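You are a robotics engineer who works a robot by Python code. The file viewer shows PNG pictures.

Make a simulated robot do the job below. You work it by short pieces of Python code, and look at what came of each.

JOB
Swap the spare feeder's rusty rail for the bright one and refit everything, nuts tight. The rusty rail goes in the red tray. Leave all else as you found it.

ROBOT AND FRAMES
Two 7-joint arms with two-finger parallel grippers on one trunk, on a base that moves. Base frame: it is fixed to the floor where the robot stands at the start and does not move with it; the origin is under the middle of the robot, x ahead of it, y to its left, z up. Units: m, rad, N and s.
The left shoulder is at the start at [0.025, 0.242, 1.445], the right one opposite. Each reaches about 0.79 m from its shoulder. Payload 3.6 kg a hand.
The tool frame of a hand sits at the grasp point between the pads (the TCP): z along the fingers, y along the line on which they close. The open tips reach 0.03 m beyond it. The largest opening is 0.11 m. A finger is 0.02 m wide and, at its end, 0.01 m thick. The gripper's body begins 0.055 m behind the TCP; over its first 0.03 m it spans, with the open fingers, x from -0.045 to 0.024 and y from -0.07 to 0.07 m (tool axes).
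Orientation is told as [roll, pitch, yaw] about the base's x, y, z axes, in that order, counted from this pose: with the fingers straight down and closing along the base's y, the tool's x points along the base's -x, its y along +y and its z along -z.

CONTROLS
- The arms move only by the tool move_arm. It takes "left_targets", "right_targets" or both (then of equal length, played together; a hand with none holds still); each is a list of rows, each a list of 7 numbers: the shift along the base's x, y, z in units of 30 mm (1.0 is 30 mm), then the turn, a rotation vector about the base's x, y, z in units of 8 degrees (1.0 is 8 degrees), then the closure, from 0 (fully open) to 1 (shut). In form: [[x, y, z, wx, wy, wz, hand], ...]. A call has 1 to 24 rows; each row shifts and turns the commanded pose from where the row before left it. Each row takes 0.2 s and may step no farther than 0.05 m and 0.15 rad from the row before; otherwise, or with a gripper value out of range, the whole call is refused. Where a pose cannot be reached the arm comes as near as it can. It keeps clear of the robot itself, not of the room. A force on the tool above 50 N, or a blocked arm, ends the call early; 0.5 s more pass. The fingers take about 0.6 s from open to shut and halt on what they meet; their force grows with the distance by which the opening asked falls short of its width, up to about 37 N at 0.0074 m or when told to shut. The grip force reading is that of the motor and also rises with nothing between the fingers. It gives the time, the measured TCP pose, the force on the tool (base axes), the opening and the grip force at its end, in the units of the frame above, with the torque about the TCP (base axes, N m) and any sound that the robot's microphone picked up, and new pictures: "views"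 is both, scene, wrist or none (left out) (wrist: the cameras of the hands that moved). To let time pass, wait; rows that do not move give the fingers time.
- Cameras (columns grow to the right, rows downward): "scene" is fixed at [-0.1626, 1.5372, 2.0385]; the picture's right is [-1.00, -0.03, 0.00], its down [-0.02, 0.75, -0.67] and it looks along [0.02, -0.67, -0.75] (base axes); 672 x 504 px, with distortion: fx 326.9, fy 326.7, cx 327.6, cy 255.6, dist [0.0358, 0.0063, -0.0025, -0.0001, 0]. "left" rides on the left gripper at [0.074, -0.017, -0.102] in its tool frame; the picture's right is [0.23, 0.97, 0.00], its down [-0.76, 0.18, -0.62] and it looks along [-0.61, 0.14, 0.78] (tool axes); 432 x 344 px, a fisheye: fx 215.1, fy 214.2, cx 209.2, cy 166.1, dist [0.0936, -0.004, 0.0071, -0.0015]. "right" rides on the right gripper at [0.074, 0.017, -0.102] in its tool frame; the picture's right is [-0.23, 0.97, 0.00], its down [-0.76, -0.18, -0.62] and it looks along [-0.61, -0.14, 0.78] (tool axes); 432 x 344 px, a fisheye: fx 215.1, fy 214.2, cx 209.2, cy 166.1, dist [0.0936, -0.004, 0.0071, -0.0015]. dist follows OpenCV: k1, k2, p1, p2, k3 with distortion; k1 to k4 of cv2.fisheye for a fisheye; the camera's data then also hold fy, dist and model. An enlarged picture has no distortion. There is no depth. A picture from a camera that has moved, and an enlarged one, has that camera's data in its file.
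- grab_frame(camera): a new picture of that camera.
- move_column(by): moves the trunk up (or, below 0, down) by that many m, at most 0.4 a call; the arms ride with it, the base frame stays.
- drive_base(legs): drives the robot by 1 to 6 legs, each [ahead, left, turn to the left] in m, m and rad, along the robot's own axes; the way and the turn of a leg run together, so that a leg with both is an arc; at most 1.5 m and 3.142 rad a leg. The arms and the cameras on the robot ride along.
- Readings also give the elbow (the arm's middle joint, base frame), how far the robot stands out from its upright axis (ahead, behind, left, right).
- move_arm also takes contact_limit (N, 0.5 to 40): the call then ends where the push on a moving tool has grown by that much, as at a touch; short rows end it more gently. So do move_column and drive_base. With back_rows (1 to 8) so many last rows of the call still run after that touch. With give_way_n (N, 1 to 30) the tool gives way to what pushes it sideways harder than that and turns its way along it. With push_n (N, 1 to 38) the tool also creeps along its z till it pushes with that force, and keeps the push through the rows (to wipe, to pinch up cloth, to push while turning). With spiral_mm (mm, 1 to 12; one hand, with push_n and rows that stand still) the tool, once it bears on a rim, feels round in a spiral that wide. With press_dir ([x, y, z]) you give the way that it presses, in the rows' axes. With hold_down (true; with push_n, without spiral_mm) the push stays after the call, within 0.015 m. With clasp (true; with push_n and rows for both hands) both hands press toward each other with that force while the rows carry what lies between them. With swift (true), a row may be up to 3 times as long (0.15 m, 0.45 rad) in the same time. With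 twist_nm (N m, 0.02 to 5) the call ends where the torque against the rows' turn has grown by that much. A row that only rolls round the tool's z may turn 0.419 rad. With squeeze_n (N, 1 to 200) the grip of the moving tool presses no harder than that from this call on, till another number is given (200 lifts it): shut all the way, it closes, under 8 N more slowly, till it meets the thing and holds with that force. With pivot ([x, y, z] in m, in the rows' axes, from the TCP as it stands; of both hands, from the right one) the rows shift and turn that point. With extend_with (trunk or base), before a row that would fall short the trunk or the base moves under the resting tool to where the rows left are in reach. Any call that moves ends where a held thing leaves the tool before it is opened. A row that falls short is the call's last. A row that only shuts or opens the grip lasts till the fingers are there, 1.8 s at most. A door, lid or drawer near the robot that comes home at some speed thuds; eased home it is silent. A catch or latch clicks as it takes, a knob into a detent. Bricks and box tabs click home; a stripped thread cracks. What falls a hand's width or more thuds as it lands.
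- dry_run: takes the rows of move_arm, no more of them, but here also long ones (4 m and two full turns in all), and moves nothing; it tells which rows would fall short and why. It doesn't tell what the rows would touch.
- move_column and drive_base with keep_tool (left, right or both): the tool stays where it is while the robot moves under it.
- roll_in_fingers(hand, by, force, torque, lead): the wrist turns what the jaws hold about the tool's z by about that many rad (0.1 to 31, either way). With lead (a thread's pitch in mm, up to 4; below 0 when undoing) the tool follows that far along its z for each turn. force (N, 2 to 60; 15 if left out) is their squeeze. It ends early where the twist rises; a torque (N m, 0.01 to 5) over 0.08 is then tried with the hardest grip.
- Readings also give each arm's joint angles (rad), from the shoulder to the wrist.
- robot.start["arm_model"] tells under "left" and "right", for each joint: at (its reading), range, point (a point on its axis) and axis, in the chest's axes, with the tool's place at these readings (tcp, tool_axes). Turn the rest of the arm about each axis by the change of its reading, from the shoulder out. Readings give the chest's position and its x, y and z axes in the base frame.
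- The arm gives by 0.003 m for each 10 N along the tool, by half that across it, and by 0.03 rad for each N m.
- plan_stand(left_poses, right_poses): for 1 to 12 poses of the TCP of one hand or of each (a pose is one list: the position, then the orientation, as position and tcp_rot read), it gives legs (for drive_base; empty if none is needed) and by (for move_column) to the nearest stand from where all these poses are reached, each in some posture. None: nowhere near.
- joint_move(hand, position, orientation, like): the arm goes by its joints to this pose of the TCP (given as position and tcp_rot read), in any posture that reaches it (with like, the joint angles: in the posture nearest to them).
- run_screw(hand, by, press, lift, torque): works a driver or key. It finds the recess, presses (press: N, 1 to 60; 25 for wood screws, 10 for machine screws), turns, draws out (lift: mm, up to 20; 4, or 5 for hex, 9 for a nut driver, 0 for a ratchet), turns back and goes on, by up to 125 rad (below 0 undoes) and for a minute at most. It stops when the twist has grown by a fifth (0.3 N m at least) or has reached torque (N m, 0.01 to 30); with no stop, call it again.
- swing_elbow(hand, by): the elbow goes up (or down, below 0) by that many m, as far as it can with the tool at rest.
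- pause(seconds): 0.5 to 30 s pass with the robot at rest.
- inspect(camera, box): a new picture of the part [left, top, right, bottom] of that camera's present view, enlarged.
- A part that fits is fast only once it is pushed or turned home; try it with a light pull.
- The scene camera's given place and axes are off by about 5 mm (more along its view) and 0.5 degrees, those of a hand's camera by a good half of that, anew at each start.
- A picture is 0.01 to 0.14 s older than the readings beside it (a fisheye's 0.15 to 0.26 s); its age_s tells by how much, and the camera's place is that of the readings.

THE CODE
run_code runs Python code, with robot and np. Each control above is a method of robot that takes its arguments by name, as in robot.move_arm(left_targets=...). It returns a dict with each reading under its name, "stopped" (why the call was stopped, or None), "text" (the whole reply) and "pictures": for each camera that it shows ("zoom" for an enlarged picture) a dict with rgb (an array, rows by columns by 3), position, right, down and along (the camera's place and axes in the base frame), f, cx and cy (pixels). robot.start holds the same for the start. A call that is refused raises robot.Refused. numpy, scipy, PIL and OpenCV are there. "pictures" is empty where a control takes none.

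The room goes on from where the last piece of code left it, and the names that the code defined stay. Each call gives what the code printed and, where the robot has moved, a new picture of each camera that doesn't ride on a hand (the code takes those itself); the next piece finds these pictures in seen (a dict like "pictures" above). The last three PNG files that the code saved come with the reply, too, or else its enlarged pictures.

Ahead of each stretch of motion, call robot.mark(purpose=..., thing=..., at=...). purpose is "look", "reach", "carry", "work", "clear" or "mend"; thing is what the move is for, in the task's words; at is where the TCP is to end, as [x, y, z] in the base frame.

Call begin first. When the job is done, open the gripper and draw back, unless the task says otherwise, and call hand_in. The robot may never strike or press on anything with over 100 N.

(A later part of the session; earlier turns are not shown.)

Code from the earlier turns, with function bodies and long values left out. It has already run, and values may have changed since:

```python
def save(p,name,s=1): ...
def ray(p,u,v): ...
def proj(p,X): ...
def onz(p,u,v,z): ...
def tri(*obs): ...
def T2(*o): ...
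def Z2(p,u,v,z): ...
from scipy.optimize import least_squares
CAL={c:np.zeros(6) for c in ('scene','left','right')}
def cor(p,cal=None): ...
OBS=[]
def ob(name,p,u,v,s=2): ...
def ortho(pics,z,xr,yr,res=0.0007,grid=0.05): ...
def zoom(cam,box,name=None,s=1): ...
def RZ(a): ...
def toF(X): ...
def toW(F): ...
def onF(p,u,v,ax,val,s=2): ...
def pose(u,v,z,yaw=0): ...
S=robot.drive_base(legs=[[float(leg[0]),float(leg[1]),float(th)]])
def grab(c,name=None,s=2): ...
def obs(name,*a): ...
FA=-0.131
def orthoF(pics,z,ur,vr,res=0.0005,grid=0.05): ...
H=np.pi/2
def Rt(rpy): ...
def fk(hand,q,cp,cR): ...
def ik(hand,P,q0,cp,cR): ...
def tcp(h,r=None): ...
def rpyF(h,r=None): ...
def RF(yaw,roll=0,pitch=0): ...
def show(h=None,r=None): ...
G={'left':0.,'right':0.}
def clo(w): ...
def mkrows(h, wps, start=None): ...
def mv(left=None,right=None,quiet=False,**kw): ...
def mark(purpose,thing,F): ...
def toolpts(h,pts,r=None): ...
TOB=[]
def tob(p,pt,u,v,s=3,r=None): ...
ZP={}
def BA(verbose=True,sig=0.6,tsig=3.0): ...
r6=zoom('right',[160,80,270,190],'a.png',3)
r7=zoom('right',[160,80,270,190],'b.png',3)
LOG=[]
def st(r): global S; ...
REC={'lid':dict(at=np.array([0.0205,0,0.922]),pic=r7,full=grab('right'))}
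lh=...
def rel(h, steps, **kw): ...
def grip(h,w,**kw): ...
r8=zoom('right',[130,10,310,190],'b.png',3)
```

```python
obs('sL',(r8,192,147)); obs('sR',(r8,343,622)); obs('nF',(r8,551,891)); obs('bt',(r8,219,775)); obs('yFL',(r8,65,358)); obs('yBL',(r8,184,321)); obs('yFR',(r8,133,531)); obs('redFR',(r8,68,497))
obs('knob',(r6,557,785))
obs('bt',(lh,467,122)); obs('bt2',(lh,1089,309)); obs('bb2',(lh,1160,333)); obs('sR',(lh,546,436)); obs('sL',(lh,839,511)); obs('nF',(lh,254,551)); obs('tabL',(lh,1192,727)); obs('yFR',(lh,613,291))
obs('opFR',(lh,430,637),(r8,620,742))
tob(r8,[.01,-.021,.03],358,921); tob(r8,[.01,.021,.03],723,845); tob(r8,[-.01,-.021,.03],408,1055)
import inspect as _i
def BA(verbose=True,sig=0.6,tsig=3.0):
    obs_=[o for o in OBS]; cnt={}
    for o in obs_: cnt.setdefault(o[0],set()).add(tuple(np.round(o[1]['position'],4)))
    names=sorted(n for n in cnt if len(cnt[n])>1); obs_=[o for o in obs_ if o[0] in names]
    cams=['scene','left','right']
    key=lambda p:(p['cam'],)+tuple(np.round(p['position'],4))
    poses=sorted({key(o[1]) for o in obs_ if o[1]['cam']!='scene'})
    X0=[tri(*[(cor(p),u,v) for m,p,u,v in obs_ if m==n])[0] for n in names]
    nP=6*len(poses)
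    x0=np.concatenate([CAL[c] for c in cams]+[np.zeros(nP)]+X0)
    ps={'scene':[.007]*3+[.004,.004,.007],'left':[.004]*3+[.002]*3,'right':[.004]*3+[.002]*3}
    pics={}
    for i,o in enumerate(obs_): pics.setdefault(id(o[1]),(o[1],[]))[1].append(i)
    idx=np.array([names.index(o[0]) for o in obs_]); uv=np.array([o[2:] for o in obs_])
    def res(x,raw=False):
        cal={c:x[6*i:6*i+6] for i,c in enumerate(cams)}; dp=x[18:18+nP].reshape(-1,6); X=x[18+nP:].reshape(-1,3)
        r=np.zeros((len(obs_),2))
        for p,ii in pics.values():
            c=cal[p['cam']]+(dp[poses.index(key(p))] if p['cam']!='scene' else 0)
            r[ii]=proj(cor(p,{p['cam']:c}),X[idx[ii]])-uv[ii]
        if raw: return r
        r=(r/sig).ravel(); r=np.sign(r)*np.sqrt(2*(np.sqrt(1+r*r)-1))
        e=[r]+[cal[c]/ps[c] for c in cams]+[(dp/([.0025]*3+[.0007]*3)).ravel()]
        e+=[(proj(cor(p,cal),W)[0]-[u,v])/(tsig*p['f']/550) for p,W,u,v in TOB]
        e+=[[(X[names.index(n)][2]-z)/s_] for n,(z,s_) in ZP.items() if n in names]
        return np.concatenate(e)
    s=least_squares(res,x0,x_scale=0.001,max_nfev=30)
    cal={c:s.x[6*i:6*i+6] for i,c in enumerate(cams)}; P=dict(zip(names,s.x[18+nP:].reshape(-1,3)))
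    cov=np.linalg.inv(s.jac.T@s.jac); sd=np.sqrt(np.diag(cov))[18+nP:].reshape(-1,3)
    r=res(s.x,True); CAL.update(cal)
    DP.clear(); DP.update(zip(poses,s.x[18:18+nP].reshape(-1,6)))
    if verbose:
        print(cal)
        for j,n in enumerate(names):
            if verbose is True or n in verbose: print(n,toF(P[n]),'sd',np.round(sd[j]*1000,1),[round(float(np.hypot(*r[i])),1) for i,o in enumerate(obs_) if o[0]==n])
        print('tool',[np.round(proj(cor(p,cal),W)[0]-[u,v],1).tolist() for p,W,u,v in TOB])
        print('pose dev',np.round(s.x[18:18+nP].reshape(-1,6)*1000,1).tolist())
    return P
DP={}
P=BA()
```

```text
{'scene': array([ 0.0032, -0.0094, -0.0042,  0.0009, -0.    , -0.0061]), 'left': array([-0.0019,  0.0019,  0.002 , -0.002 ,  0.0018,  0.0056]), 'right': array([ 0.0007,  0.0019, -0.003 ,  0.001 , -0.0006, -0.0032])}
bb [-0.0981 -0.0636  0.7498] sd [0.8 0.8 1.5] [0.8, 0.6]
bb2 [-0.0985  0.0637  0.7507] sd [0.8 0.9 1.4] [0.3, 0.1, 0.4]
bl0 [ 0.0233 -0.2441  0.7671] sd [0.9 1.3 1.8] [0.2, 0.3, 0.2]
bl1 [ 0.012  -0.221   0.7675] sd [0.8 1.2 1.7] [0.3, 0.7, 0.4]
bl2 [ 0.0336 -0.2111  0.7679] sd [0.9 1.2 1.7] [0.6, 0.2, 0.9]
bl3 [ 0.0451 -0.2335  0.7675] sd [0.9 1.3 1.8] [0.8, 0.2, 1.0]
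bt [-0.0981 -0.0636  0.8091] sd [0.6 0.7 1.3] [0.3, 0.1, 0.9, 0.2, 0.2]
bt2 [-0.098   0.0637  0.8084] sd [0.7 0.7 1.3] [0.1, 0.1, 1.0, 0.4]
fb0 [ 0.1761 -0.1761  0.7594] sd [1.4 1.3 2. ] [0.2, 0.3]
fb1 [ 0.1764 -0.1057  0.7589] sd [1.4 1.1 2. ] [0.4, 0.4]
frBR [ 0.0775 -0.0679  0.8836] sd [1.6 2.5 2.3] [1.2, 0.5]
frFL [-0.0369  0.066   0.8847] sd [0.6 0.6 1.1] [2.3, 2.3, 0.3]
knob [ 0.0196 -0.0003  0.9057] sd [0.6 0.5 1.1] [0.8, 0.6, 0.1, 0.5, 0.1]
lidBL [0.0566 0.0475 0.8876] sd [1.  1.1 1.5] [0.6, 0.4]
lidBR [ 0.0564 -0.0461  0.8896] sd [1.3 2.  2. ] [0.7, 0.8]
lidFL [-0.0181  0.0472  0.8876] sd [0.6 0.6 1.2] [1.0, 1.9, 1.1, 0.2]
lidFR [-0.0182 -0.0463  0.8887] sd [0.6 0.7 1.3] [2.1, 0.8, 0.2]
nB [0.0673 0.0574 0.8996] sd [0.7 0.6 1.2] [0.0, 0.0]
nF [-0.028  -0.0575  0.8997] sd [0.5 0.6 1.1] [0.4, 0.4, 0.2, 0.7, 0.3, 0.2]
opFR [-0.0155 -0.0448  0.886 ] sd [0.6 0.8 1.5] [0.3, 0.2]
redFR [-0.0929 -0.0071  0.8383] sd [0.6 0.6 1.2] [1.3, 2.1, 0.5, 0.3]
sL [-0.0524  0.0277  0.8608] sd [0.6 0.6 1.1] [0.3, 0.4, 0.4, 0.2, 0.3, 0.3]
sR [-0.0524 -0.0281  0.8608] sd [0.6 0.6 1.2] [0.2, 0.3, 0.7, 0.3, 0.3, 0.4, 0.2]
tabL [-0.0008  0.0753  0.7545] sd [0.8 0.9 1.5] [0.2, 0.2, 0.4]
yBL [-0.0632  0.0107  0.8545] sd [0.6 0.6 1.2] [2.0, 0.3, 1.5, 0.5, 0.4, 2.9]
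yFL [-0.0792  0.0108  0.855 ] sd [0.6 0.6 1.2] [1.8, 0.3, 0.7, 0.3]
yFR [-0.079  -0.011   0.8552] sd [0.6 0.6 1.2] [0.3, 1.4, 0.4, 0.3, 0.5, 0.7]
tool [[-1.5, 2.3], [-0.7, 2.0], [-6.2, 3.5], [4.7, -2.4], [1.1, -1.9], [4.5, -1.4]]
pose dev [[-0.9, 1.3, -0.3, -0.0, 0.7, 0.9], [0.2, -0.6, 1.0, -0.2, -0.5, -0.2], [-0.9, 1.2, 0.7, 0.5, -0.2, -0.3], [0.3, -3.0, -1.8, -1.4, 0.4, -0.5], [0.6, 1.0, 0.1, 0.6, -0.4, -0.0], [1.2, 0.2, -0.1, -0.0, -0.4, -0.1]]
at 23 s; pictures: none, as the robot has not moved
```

```python
mv(right=[(-0.028,-0.0575,0.9185,-H,0.034,0.012)])
n0=zoom('right',[160,80,270,190],'a.png',3); n0w=zoom('right',[130,10,310,190])
mark('work','front top nut',[-0.028,-0.0575,0.92])
st(robot.roll_in_fingers(hand='right',by=-6.28,force=25,torque=0.5,lead=-1.0)); show('right'); print(S['time'])
n1=zoom('right',[160,80,270,190],'b.png',3)
```

```text
right F [-0.0276 -0.0561  0.917 ] rot [ 0.004 -0.001 -1.565] w 0.0334 g 0.0 f [-0.3 -0.2  0.1] tq [0.01, -0.01, -0.01] q [ 1.29  0.31 -1.54  1.76 -2.56  1.89 -0.74]
  | right joints allow a turn about the tool's z of: [3.84, -2.618]
right F [-0.0279 -0.058   0.919 ] rot [ 0.005  0.005 -1.57 ] w 0.0382 g 0.0 f [ 0.5  0.1 -0.1] tq [-0.04, 0.0, 0.03] q [ 1.48  0.3  -1.77  1.76 -2.29  1.62 -0.55]
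  | fingers rolled: -6.283
  | strokes: 4
57.7
at 58 s; pictures: scene, a.png, b.png
```

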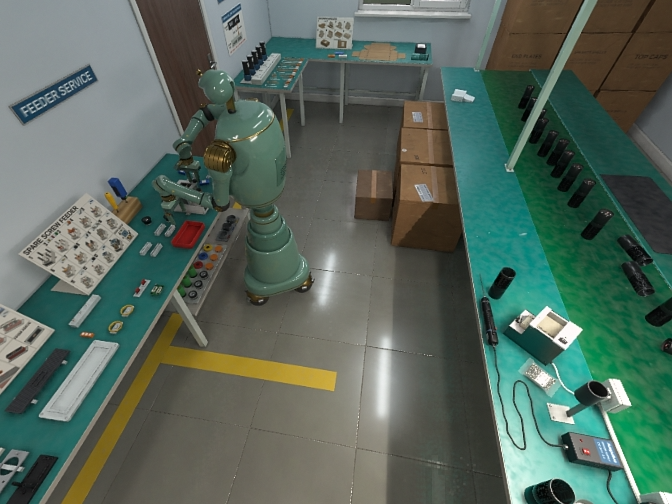

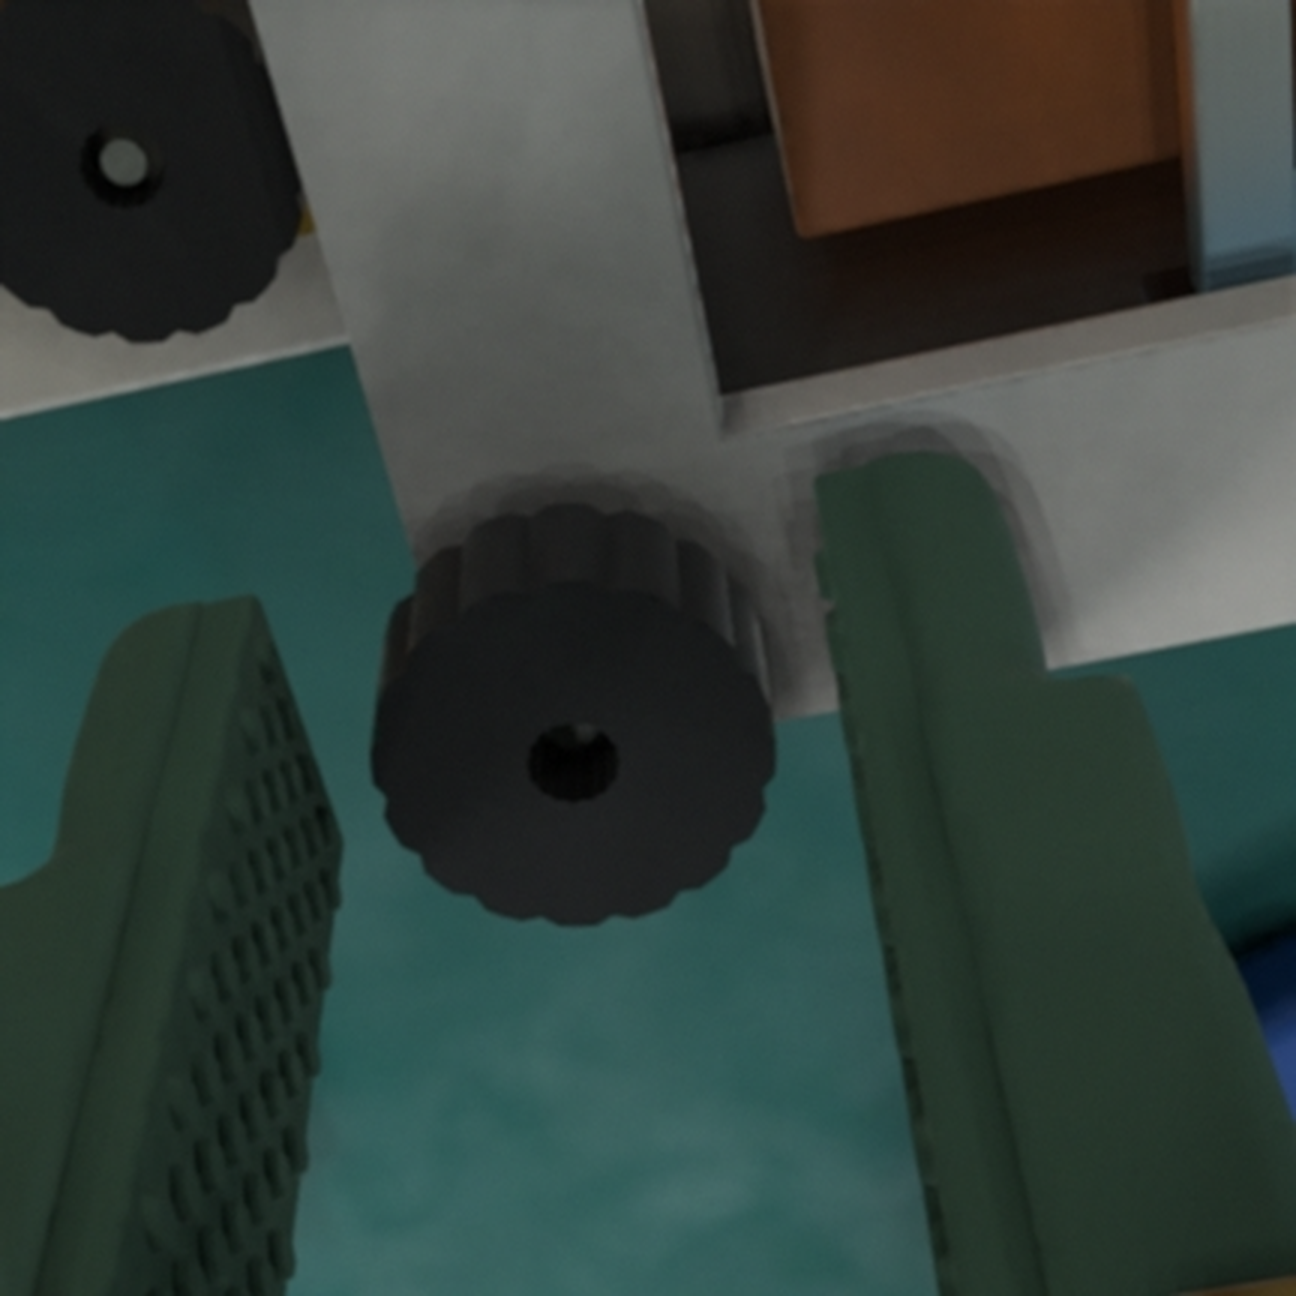

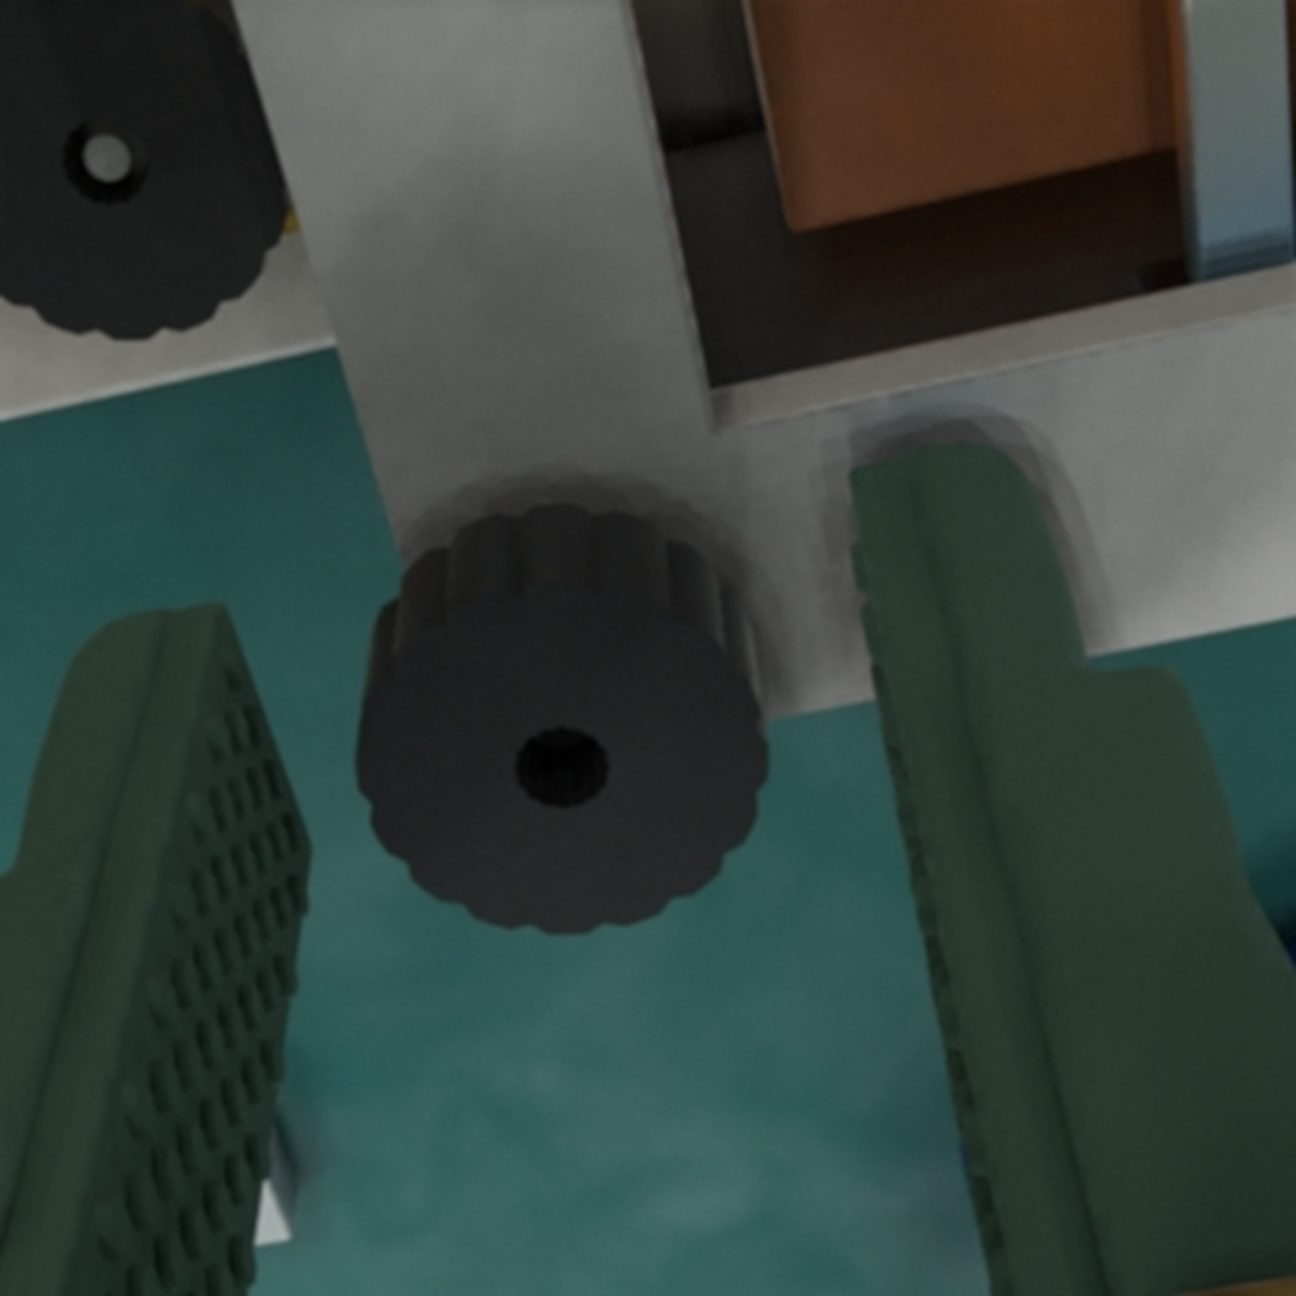

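```python
import datetime; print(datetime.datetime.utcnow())
st(robot.roll_in_fingers(hand='right',by=-31,force=20,torque=0.5,lead=-1.4)); show('right'); print(S['time'])
n2=zoom('right',[160,80,270,190],'a.png',3); g=grab('right','b.png'); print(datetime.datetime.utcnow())
```

```text
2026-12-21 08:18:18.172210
right F [-0.028  -0.0591  0.923 ] rot [0.012 0.002 0.707] w 0.038 g 0.1 f [ 0.5  0.3 -0.1] tq [-0.03, 0.01, 0.0] q [ 1.84  0.16 -2.17  1.76 -1.81  1.14 -2.63]
  | fingers rolled: -17.977
  | strokes: 7
129.5
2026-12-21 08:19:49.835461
at 130 s; pictures: scene, a.png, b.png
```

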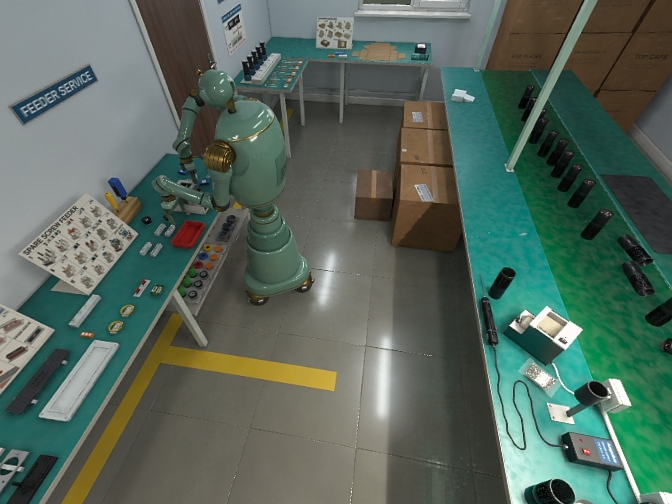

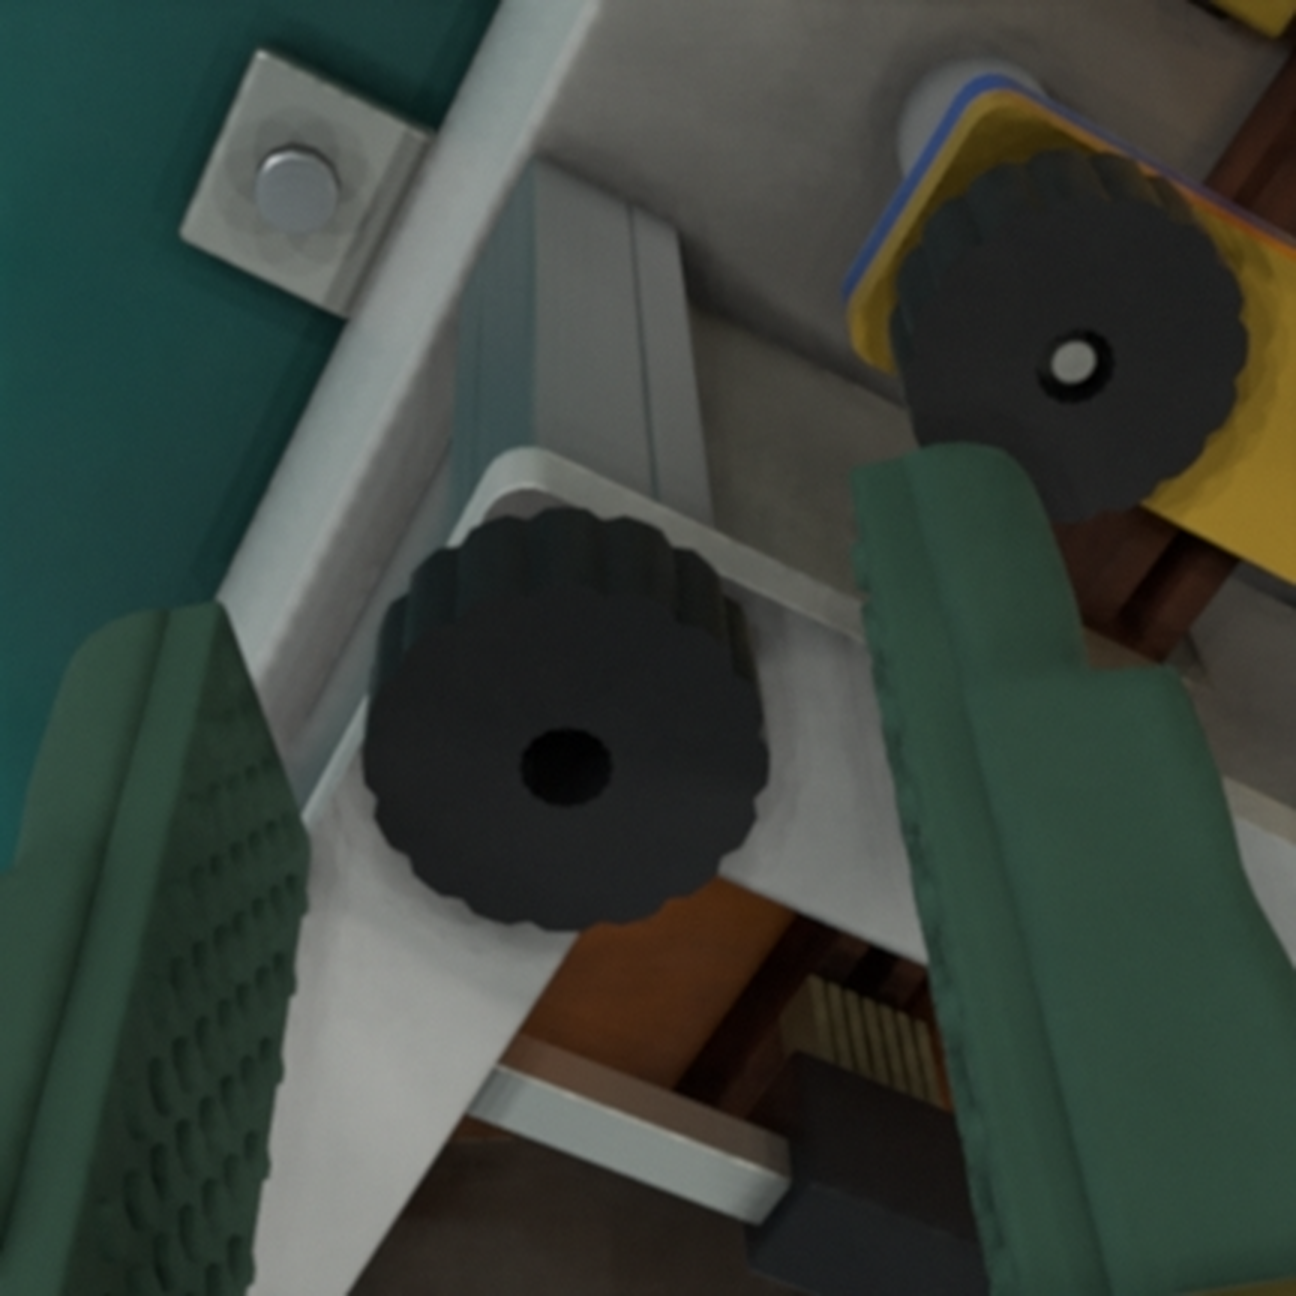

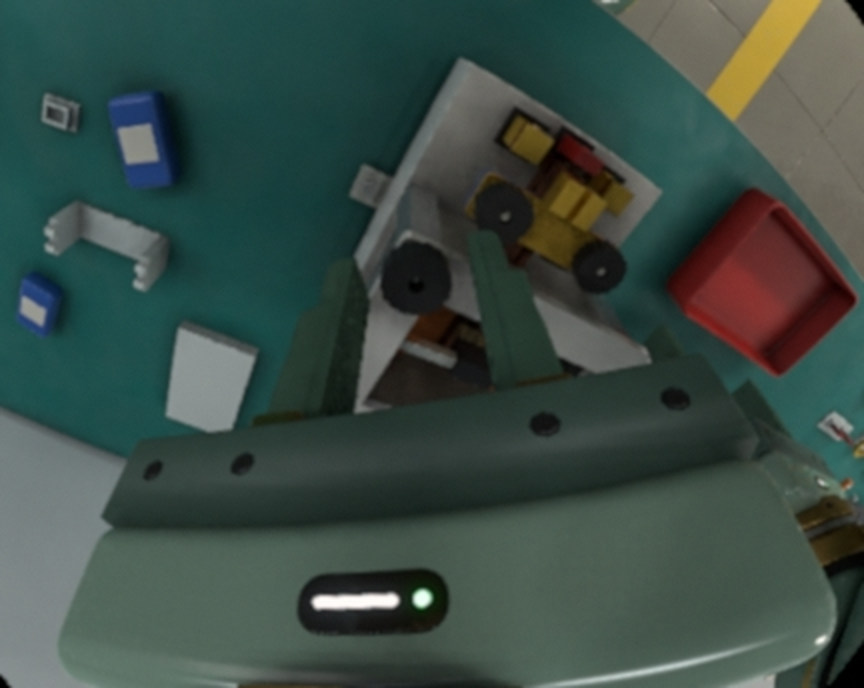

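```python
print(S['text'][-400:])
n2w=zoom('right',[130,10,340,190]); s_n2=S
st(robot.roll_in_fingers(hand='right',by=-18,force=20,torque=0.5,lead=-1.45)); show('right'); print(S['time'])
n3=zoom('right',[160,80,270,190],'a.png',3); g=grab('right','b.png')
```

```text
int angles: [1.836, 0.161, -2.173, 1.765, -1.808, 1.138, -2.632]
right_elbow: [0.6131, -0.2886, 1.2725]
trunk travel left (down, up): [-0.354, 0.409]
robot x, y, heading: [0.2823, 0.0249, -0.131]
stands out: [0.472, 0.323, 0.303, 0.331]
chest position: [0.3206, 0.0214, 1.2405]
chest axes: [[0.9855, -0.1339, -0.104], [0.1347, 0.9909, 0.0], [0.103, -0.014, 0.9946]]
fingers rolled: -17.977
strokes: 7
right F [-0.0268 -0.0594  0.9279] rot [0.017 0.004 0.712] w 0.0241 g 17.5 f [-0.2  0.3 -0.1] tq [-0.02, -0.01, -0.01] q [ 1.84  0.16 -2.17  1.76 -1.79  1.14 -2.66]
STOPPED it has come off its thread and is still held
  | fingers rolled: -3.142
  | strokes: 2
  | stopped: it has come off its thread and is still held
145.1
at 145 s; pictures: scene, a.png, b.png
```

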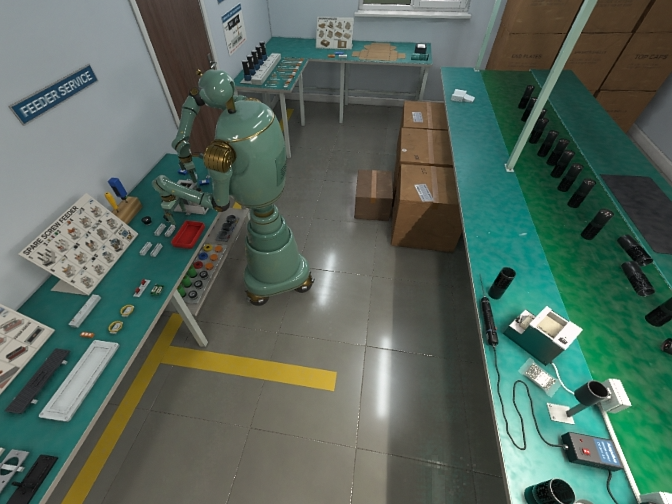

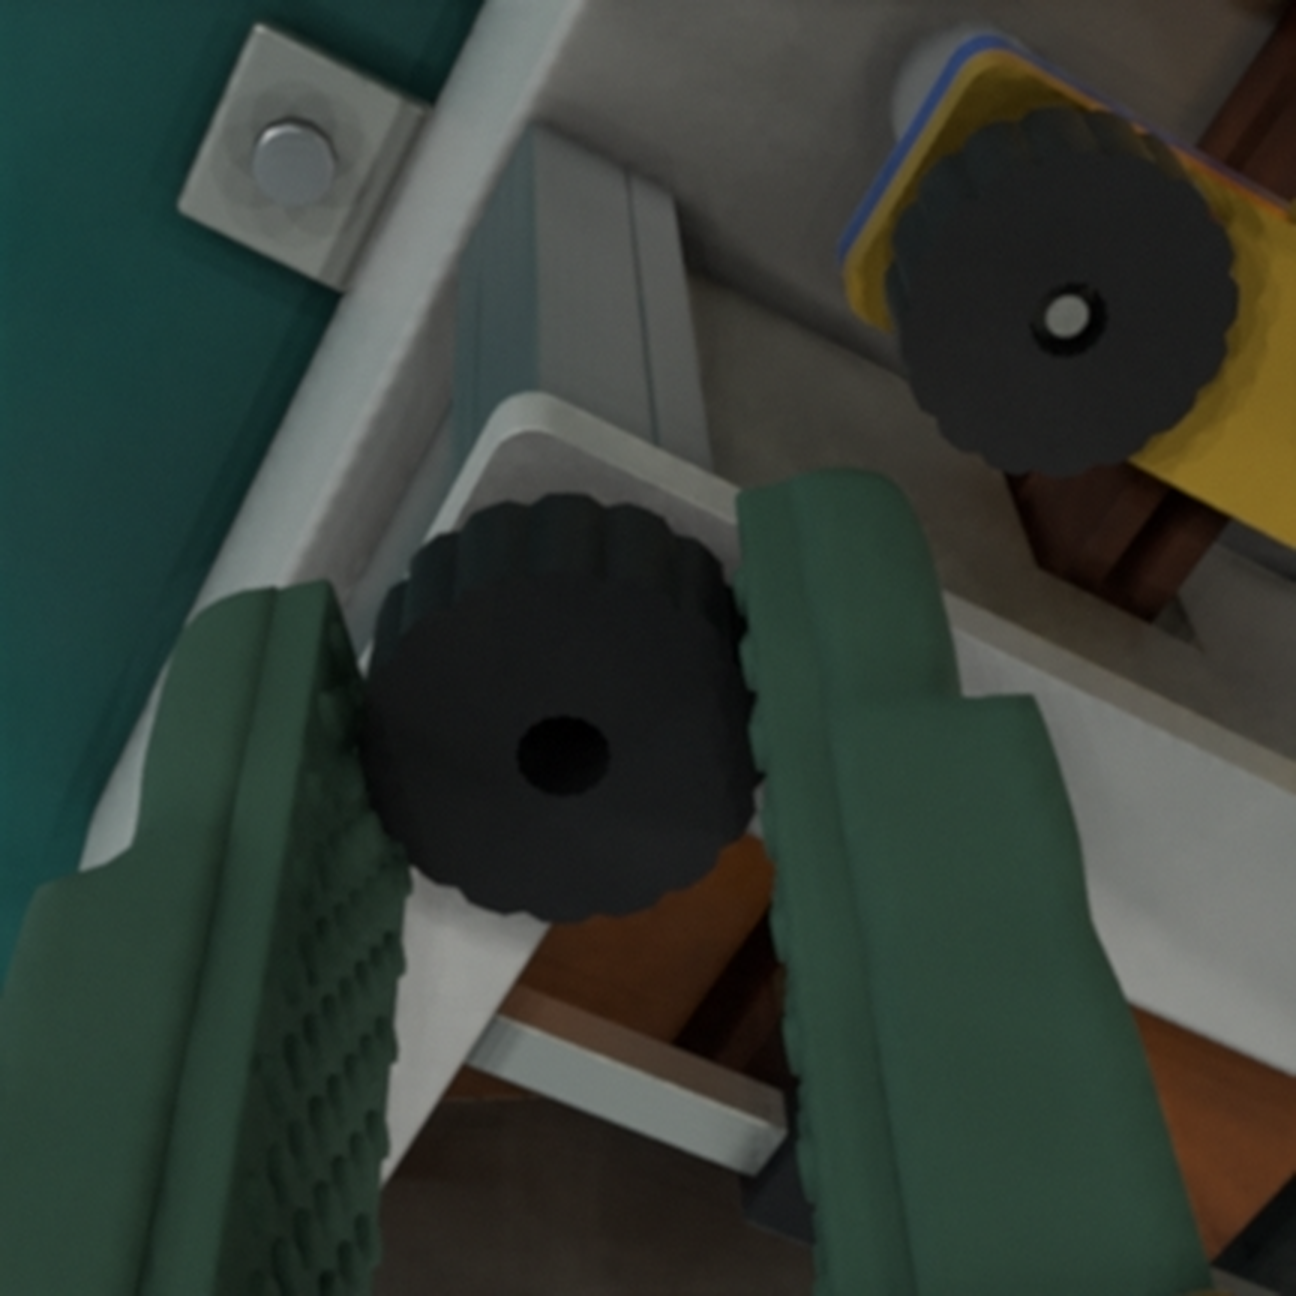

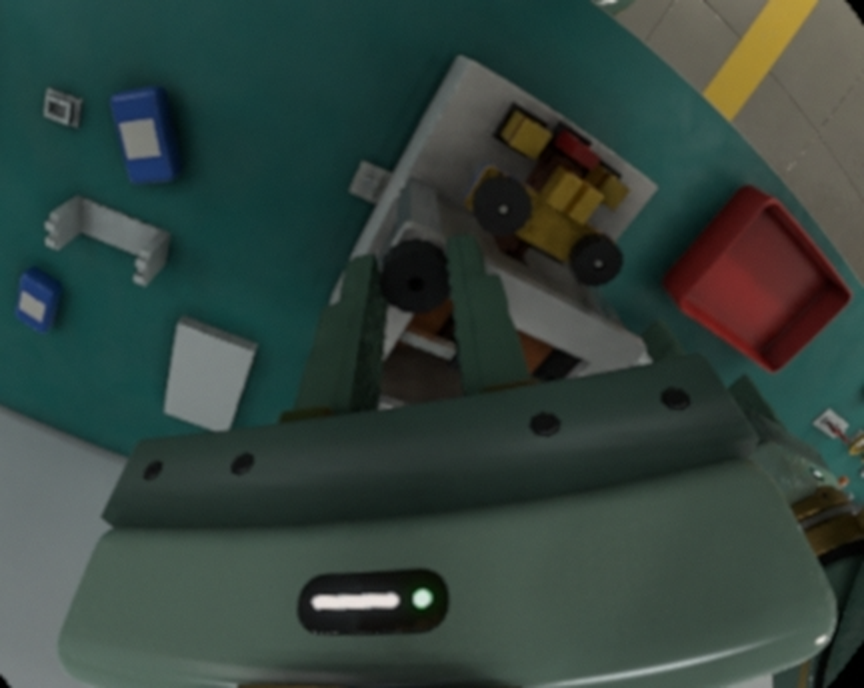

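```python
REC['nF']=dict(off=tcp('right')[0],pic=n3)
wl=[(-0.01,0.186,0.92,-0.3,0.08),(0.03,0.15,0.965,-1.0,0.06),(0.0673,0.0574,0.955,-H,0.042,0.03)]
rows,_=mkrows('left',wl); print(len(rows))
print(robot.dry_run(left_targets=rows)['text'])
```

```text
12
left hand would fall short: row 1, 2, 3, 4, 5, 6, 7, 8 (row 1: the arm would meet the robot's body; short by 0.023 m and 0.105 rad; another posture of the arm reaches the last pose; with extend_with the robot looks for a place from which the rows are in reach)
at 145 s; pictures: scene
```

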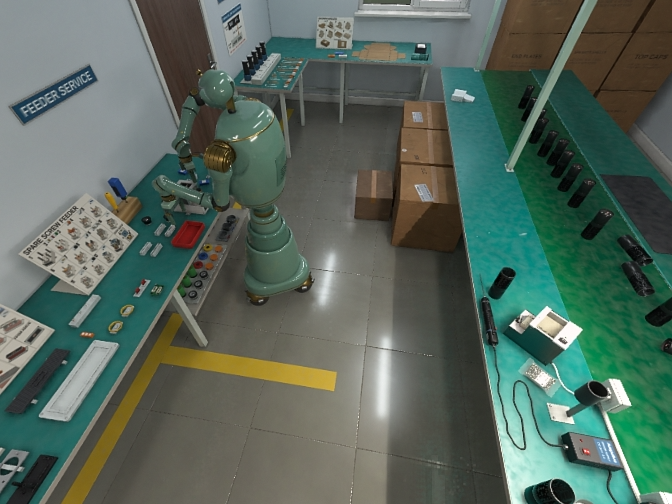

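```python
def chest(r=None):
    r=r or S; return np.array(r['chest position']),np.array(r['chest axes']).T
cp,cR=chest()
for tgtF in [(0.0673,0.0574,0.975),(0.05,0.13,0.98)]:
    Pq=np.array(pose(*tgtF,-H)); qL,e=ik('left',Pq,np.array([1.2,0.3,-1.3,1.4,2.4,-2.2,0.8]),cp,cR); print(np.round(qL,2),e)
    q0=np.array(S['left_joint angles'])
    for t in np.linspace(0,1,11):
        p,R,pts=fk('left',q0+(qL-q0)*t,cp,cR); print(round(t,1),toF(p),'tip',np.round(toF(p+R@[0,0,.03]),3),'z',np.round(R[:,2]@RZ(FA),2),'elbow',np.round(toF(pts[3]),2))
```

```text
[ 1.22  0.34 -1.16  1.53  1.92 -2.23  0.28] 0.0005694774273313156
0.0 [-0.0228  0.1855  0.853 ] tip [-0.024  0.185  0.823] z [-0.03 -0.   -1.  ] elbow [-0.29  0.16  0.94]
0.1 [0.0145 0.1506 0.8825] tip [0.016 0.149 0.853] z [ 0.06 -0.05 -1.  ] elbow [-0.26  0.17  0.95]
0.2 [0.0404 0.1171 0.9102] tip [0.044 0.114 0.881] z [ 0.13 -0.1  -0.99] elbow [-0.23  0.19  0.96]
0.3 [0.0564 0.0868 0.934 ] tip [0.061 0.083 0.905] z [ 0.16 -0.13 -0.98] elbow [-0.21  0.2   0.97]
0.4 [0.0649 0.0615 0.9526] tip [0.07  0.057 0.923] z [ 0.17 -0.15 -0.97] elbow [-0.18  0.21  0.99]
0.5 [0.0681 0.0426 0.9654] tip [0.073 0.038 0.936] z [ 0.17 -0.16 -0.97] elbow [-0.16  0.22  1.01]
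0.6 [0.0683 0.0309 0.973 ] tip [0.073 0.026 0.944] z [ 0.15 -0.15 -0.98] elbow [-0.15  0.24  1.03]
0.7 [0.0672 0.0268 0.9763] tip [0.071 0.023 0.947] z [ 0.12 -0.12 -0.99] elbow [-0.13  0.25  1.05]
0.8 [0.0662 0.0302 0.9768] tip [0.069 0.028 0.947] z [ 0.08 -0.09 -0.99] elbow [-0.12  0.26  1.07]
0.9 [0.0661 0.0407 0.9759] tip [0.067 0.039 0.946] z [ 0.04 -0.04 -1.  ] elbow [-0.1   0.28  1.09]
1.0 [0.0673 0.0574 0.975 ] tip [0.067 0.057 0.945] z [ 0.  0. -1.] elbow [-0.1   0.29  1.12]
[ 1.15  0.55 -1.07  1.71  1.99 -2.29  0.27] 0.0006790050135903796
0.0 [-0.0228  0.1855  0.853 ] tip [-0.024  0.185  0.823] z [-0.03 -0.   -1.  ] elbow [-0.29  0.16  0.94]
0.1 [0.0134 0.1625 0.8835] tip [0.016 0.161 0.854] z [ 0.07 -0.04 -1.  ] elbow [-0.26  0.18  0.95]
0.2 [0.0391 0.1398 0.9117] tip [0.043 0.138 0.882] z [ 0.15 -0.07 -0.99] elbow [-0.24  0.2   0.96]
0.3 [0.0555 0.1193 0.9357] tip [0.061 0.117 0.906] z [ 0.19 -0.09 -0.98] elbow [-0.21  0.22  0.97]
0.4 [0.0646 0.1027 0.9544] tip [0.071 0.099 0.925] z [ 0.21 -0.11 -0.97] elbow [-0.19  0.24  0.98]
0.5 [0.0681 0.0915 0.9675] tip [0.074 0.088 0.938] z [ 0.21 -0.12 -0.97] elbow [-0.17  0.26  1.  ]
0.6 [0.0678 0.0864 0.9755] tip [0.074 0.083 0.946] z [ 0.19 -0.11 -0.98] elbow [-0.16  0.28  1.02]
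0.7 [0.0651 0.0881 0.9794] tip [0.07  0.085 0.95 ] z [ 0.16 -0.09 -0.98] elbow [-0.14  0.3   1.04]
0.8 [0.0609 0.0963 0.9806] tip [0.064 0.094 0.951] z [ 0.11 -0.06 -0.99] elbow [-0.13  0.32  1.06]
0.9 [0.0558 0.1106 0.9804] tip [0.058 0.11  0.95 ] z [ 0.06 -0.03 -1.  ] elbow [-0.13  0.33  1.09]
1.0 [0.05 0.13 0.98] tip [0.05 0.13 0.95] z [ 0.  0. -1.] elbow [-0.12  0.35  1.11]
at 145 s; pictures: none, as the robot has not moved
```

```python
mark('carry','front top nut',[-0.05,-0.17,0.784])
rel('right',[(0,0,0.008,0,None,1),(0,0,0.02,0,None,1)],quiet=True)
rs=zoom('right',[130,10,340,190],'a.png',3)
mv(right=[(-0.04,-0.13,0.95,0.35),(-0.05,-0.175,0.87,0.0),(-0.05,-0.175,0.792,0.0,None,0.027)])
rel('right',[(0,0,-0.015,0,None,5)],contact_limit=3)
cp,cR=chest()
tgtF=(0.03,0.22,0.98)
Pq=np.array(pose(*tgtF,-H)); qL,e=ik('left',Pq,np.array([1.2,0.7,-1.3,1.7,2.3,-2.0,0.3]),cp,cR); print(np.round(qL,2),e)
q0=np.array(S['left_joint angles'])
for t in np.linspace(0,1,6):
    p,R,pts=fk('left',q0+(qL-q0)*t,cp,cR); print(round(t,1),toF(p),'z',np.round(R[:,2]@RZ(FA),2),'elbow',np.round(toF(pts[3]),2))
```

```text
right F [-0.0485 -0.177   0.7894] rot [-0.003 -0.002  0.002] w 0.0341 g 0.0 f [ 0.7 -0.8  0.3] tq [-0.01, 0.0, -0.02] q [ 1.49  0.46 -2.23  1.76 -2.23  1.04 -1.94]
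  | right joints allow a turn about the tool's z of: [5.585, -1.222]
right F [-0.0516 -0.1741  0.7799] rot [-0.001 -0.004  0.002] w 0.0341 g 0.0 f [ 0.5 -0.2  1.7] tq [0.02, 0.0, 0.02] q [ 1.47  0.45 -2.24  1.74 -2.24  1.03 -1.93]
STOPPED stopped in row 5 (right hand): the force on the tool changed by as much as was asked; the commanded pose now lies on the row's line, as far along as the tool got
  | right joints allow a turn about the tool's z of: [5.585, -1.222]
  | stopped in row 5 (right hand): the force on the tool changed by as much as was asked; the commanded pose now lies on the row's line, as far along as the tool got
[ 1.22  0.86 -1.2   1.84  1.99 -2.05  0.03] 0.00035386949341006377
0.0 [-0.0229  0.1855  0.8529] z [-0.03 -0.   -1.  ] elbow [-0.29  0.16  0.94]
0.2 [0.0457 0.1525 0.9209] z [ 0.19 -0.05 -0.98] elbow [-0.23  0.22  0.96]
0.4 [0.0702 0.1287 0.9653] z [ 0.27 -0.08 -0.96] elbow [-0.19  0.28  0.99]
0.6 [0.0689 0.1312 0.9818] z [ 0.24 -0.07 -0.97] elbow [-0.16  0.33  1.04]
0.8 [0.0544 0.1647 0.982 ] z [ 0.14 -0.02 -0.99] elbow [-0.15  0.38  1.1 ]
1.0 [0.03 0.22 0.98] z [-0. -0. -1.] elbow [-0.17  0.43  1.15]
at 150 s; pictures: scene, a.png
```

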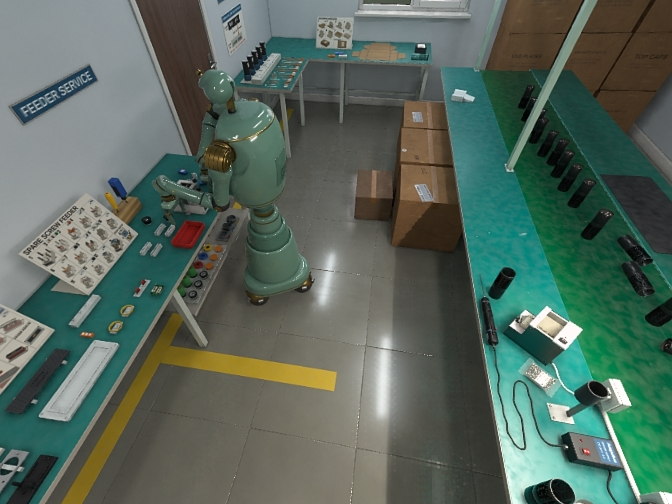

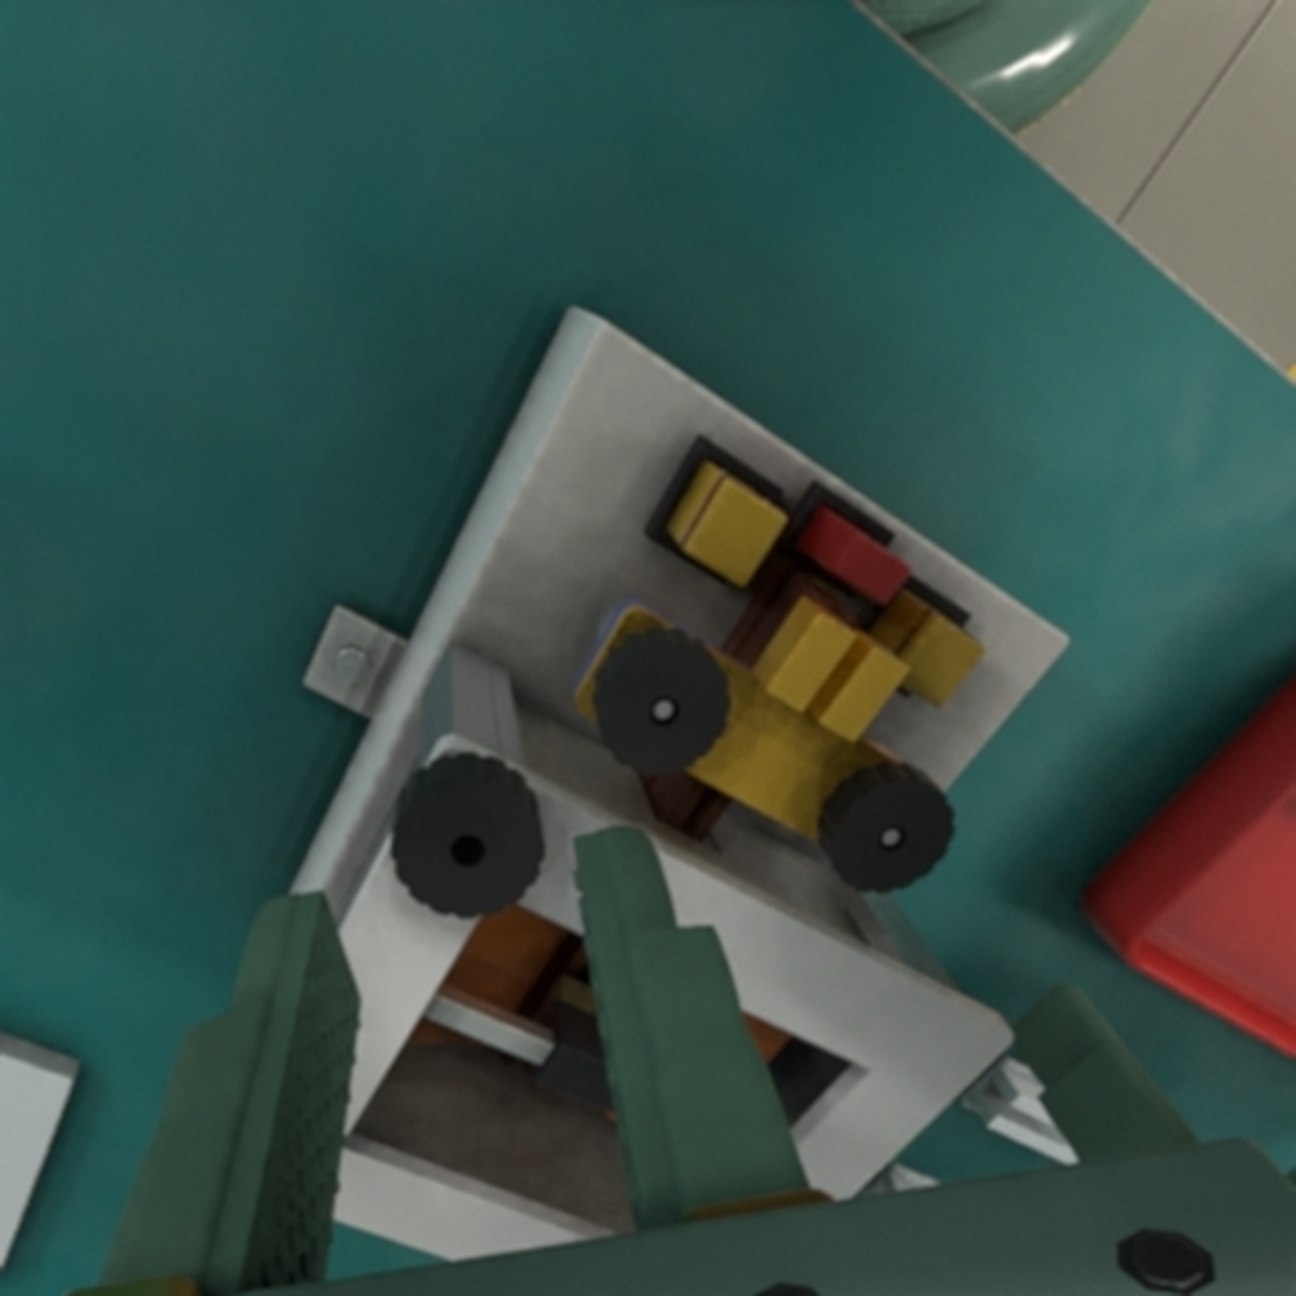

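```python
def roll(h,**kw):
    st(robot.roll_in_fingers(hand=h,**kw))
    G[h]=1.0 if S[h+'_grip_force']>5 else clo(S[h+'_width'])
    show(h); print('t',S['time'])
mark('mend','front top nut',[-0.028,-0.0575,0.9245])
mv(right=[(-0.05,-0.175,0.90,0,0.04),(-0.04,-0.13,0.955,0),(-0.028,-0.0575,0.955,0,None,0.03)])
rs=zoom('right',[160,60,270,170],'a.png',3)
```

```text
right F [-0.0289 -0.0574  0.955 ] rot [-0.001  0.004  0.001] w 0.0399 g 0.0 f [-0.1 -0.5  0.4] tq [0.01, 0.0, -0.01] q [ 1.8   0.23 -2.02  1.8  -1.92  1.34 -1.99]
  | right joints allow a turn about the tool's z of: [5.585, -1.047]
at 152 s; pictures: scene, a.png
```

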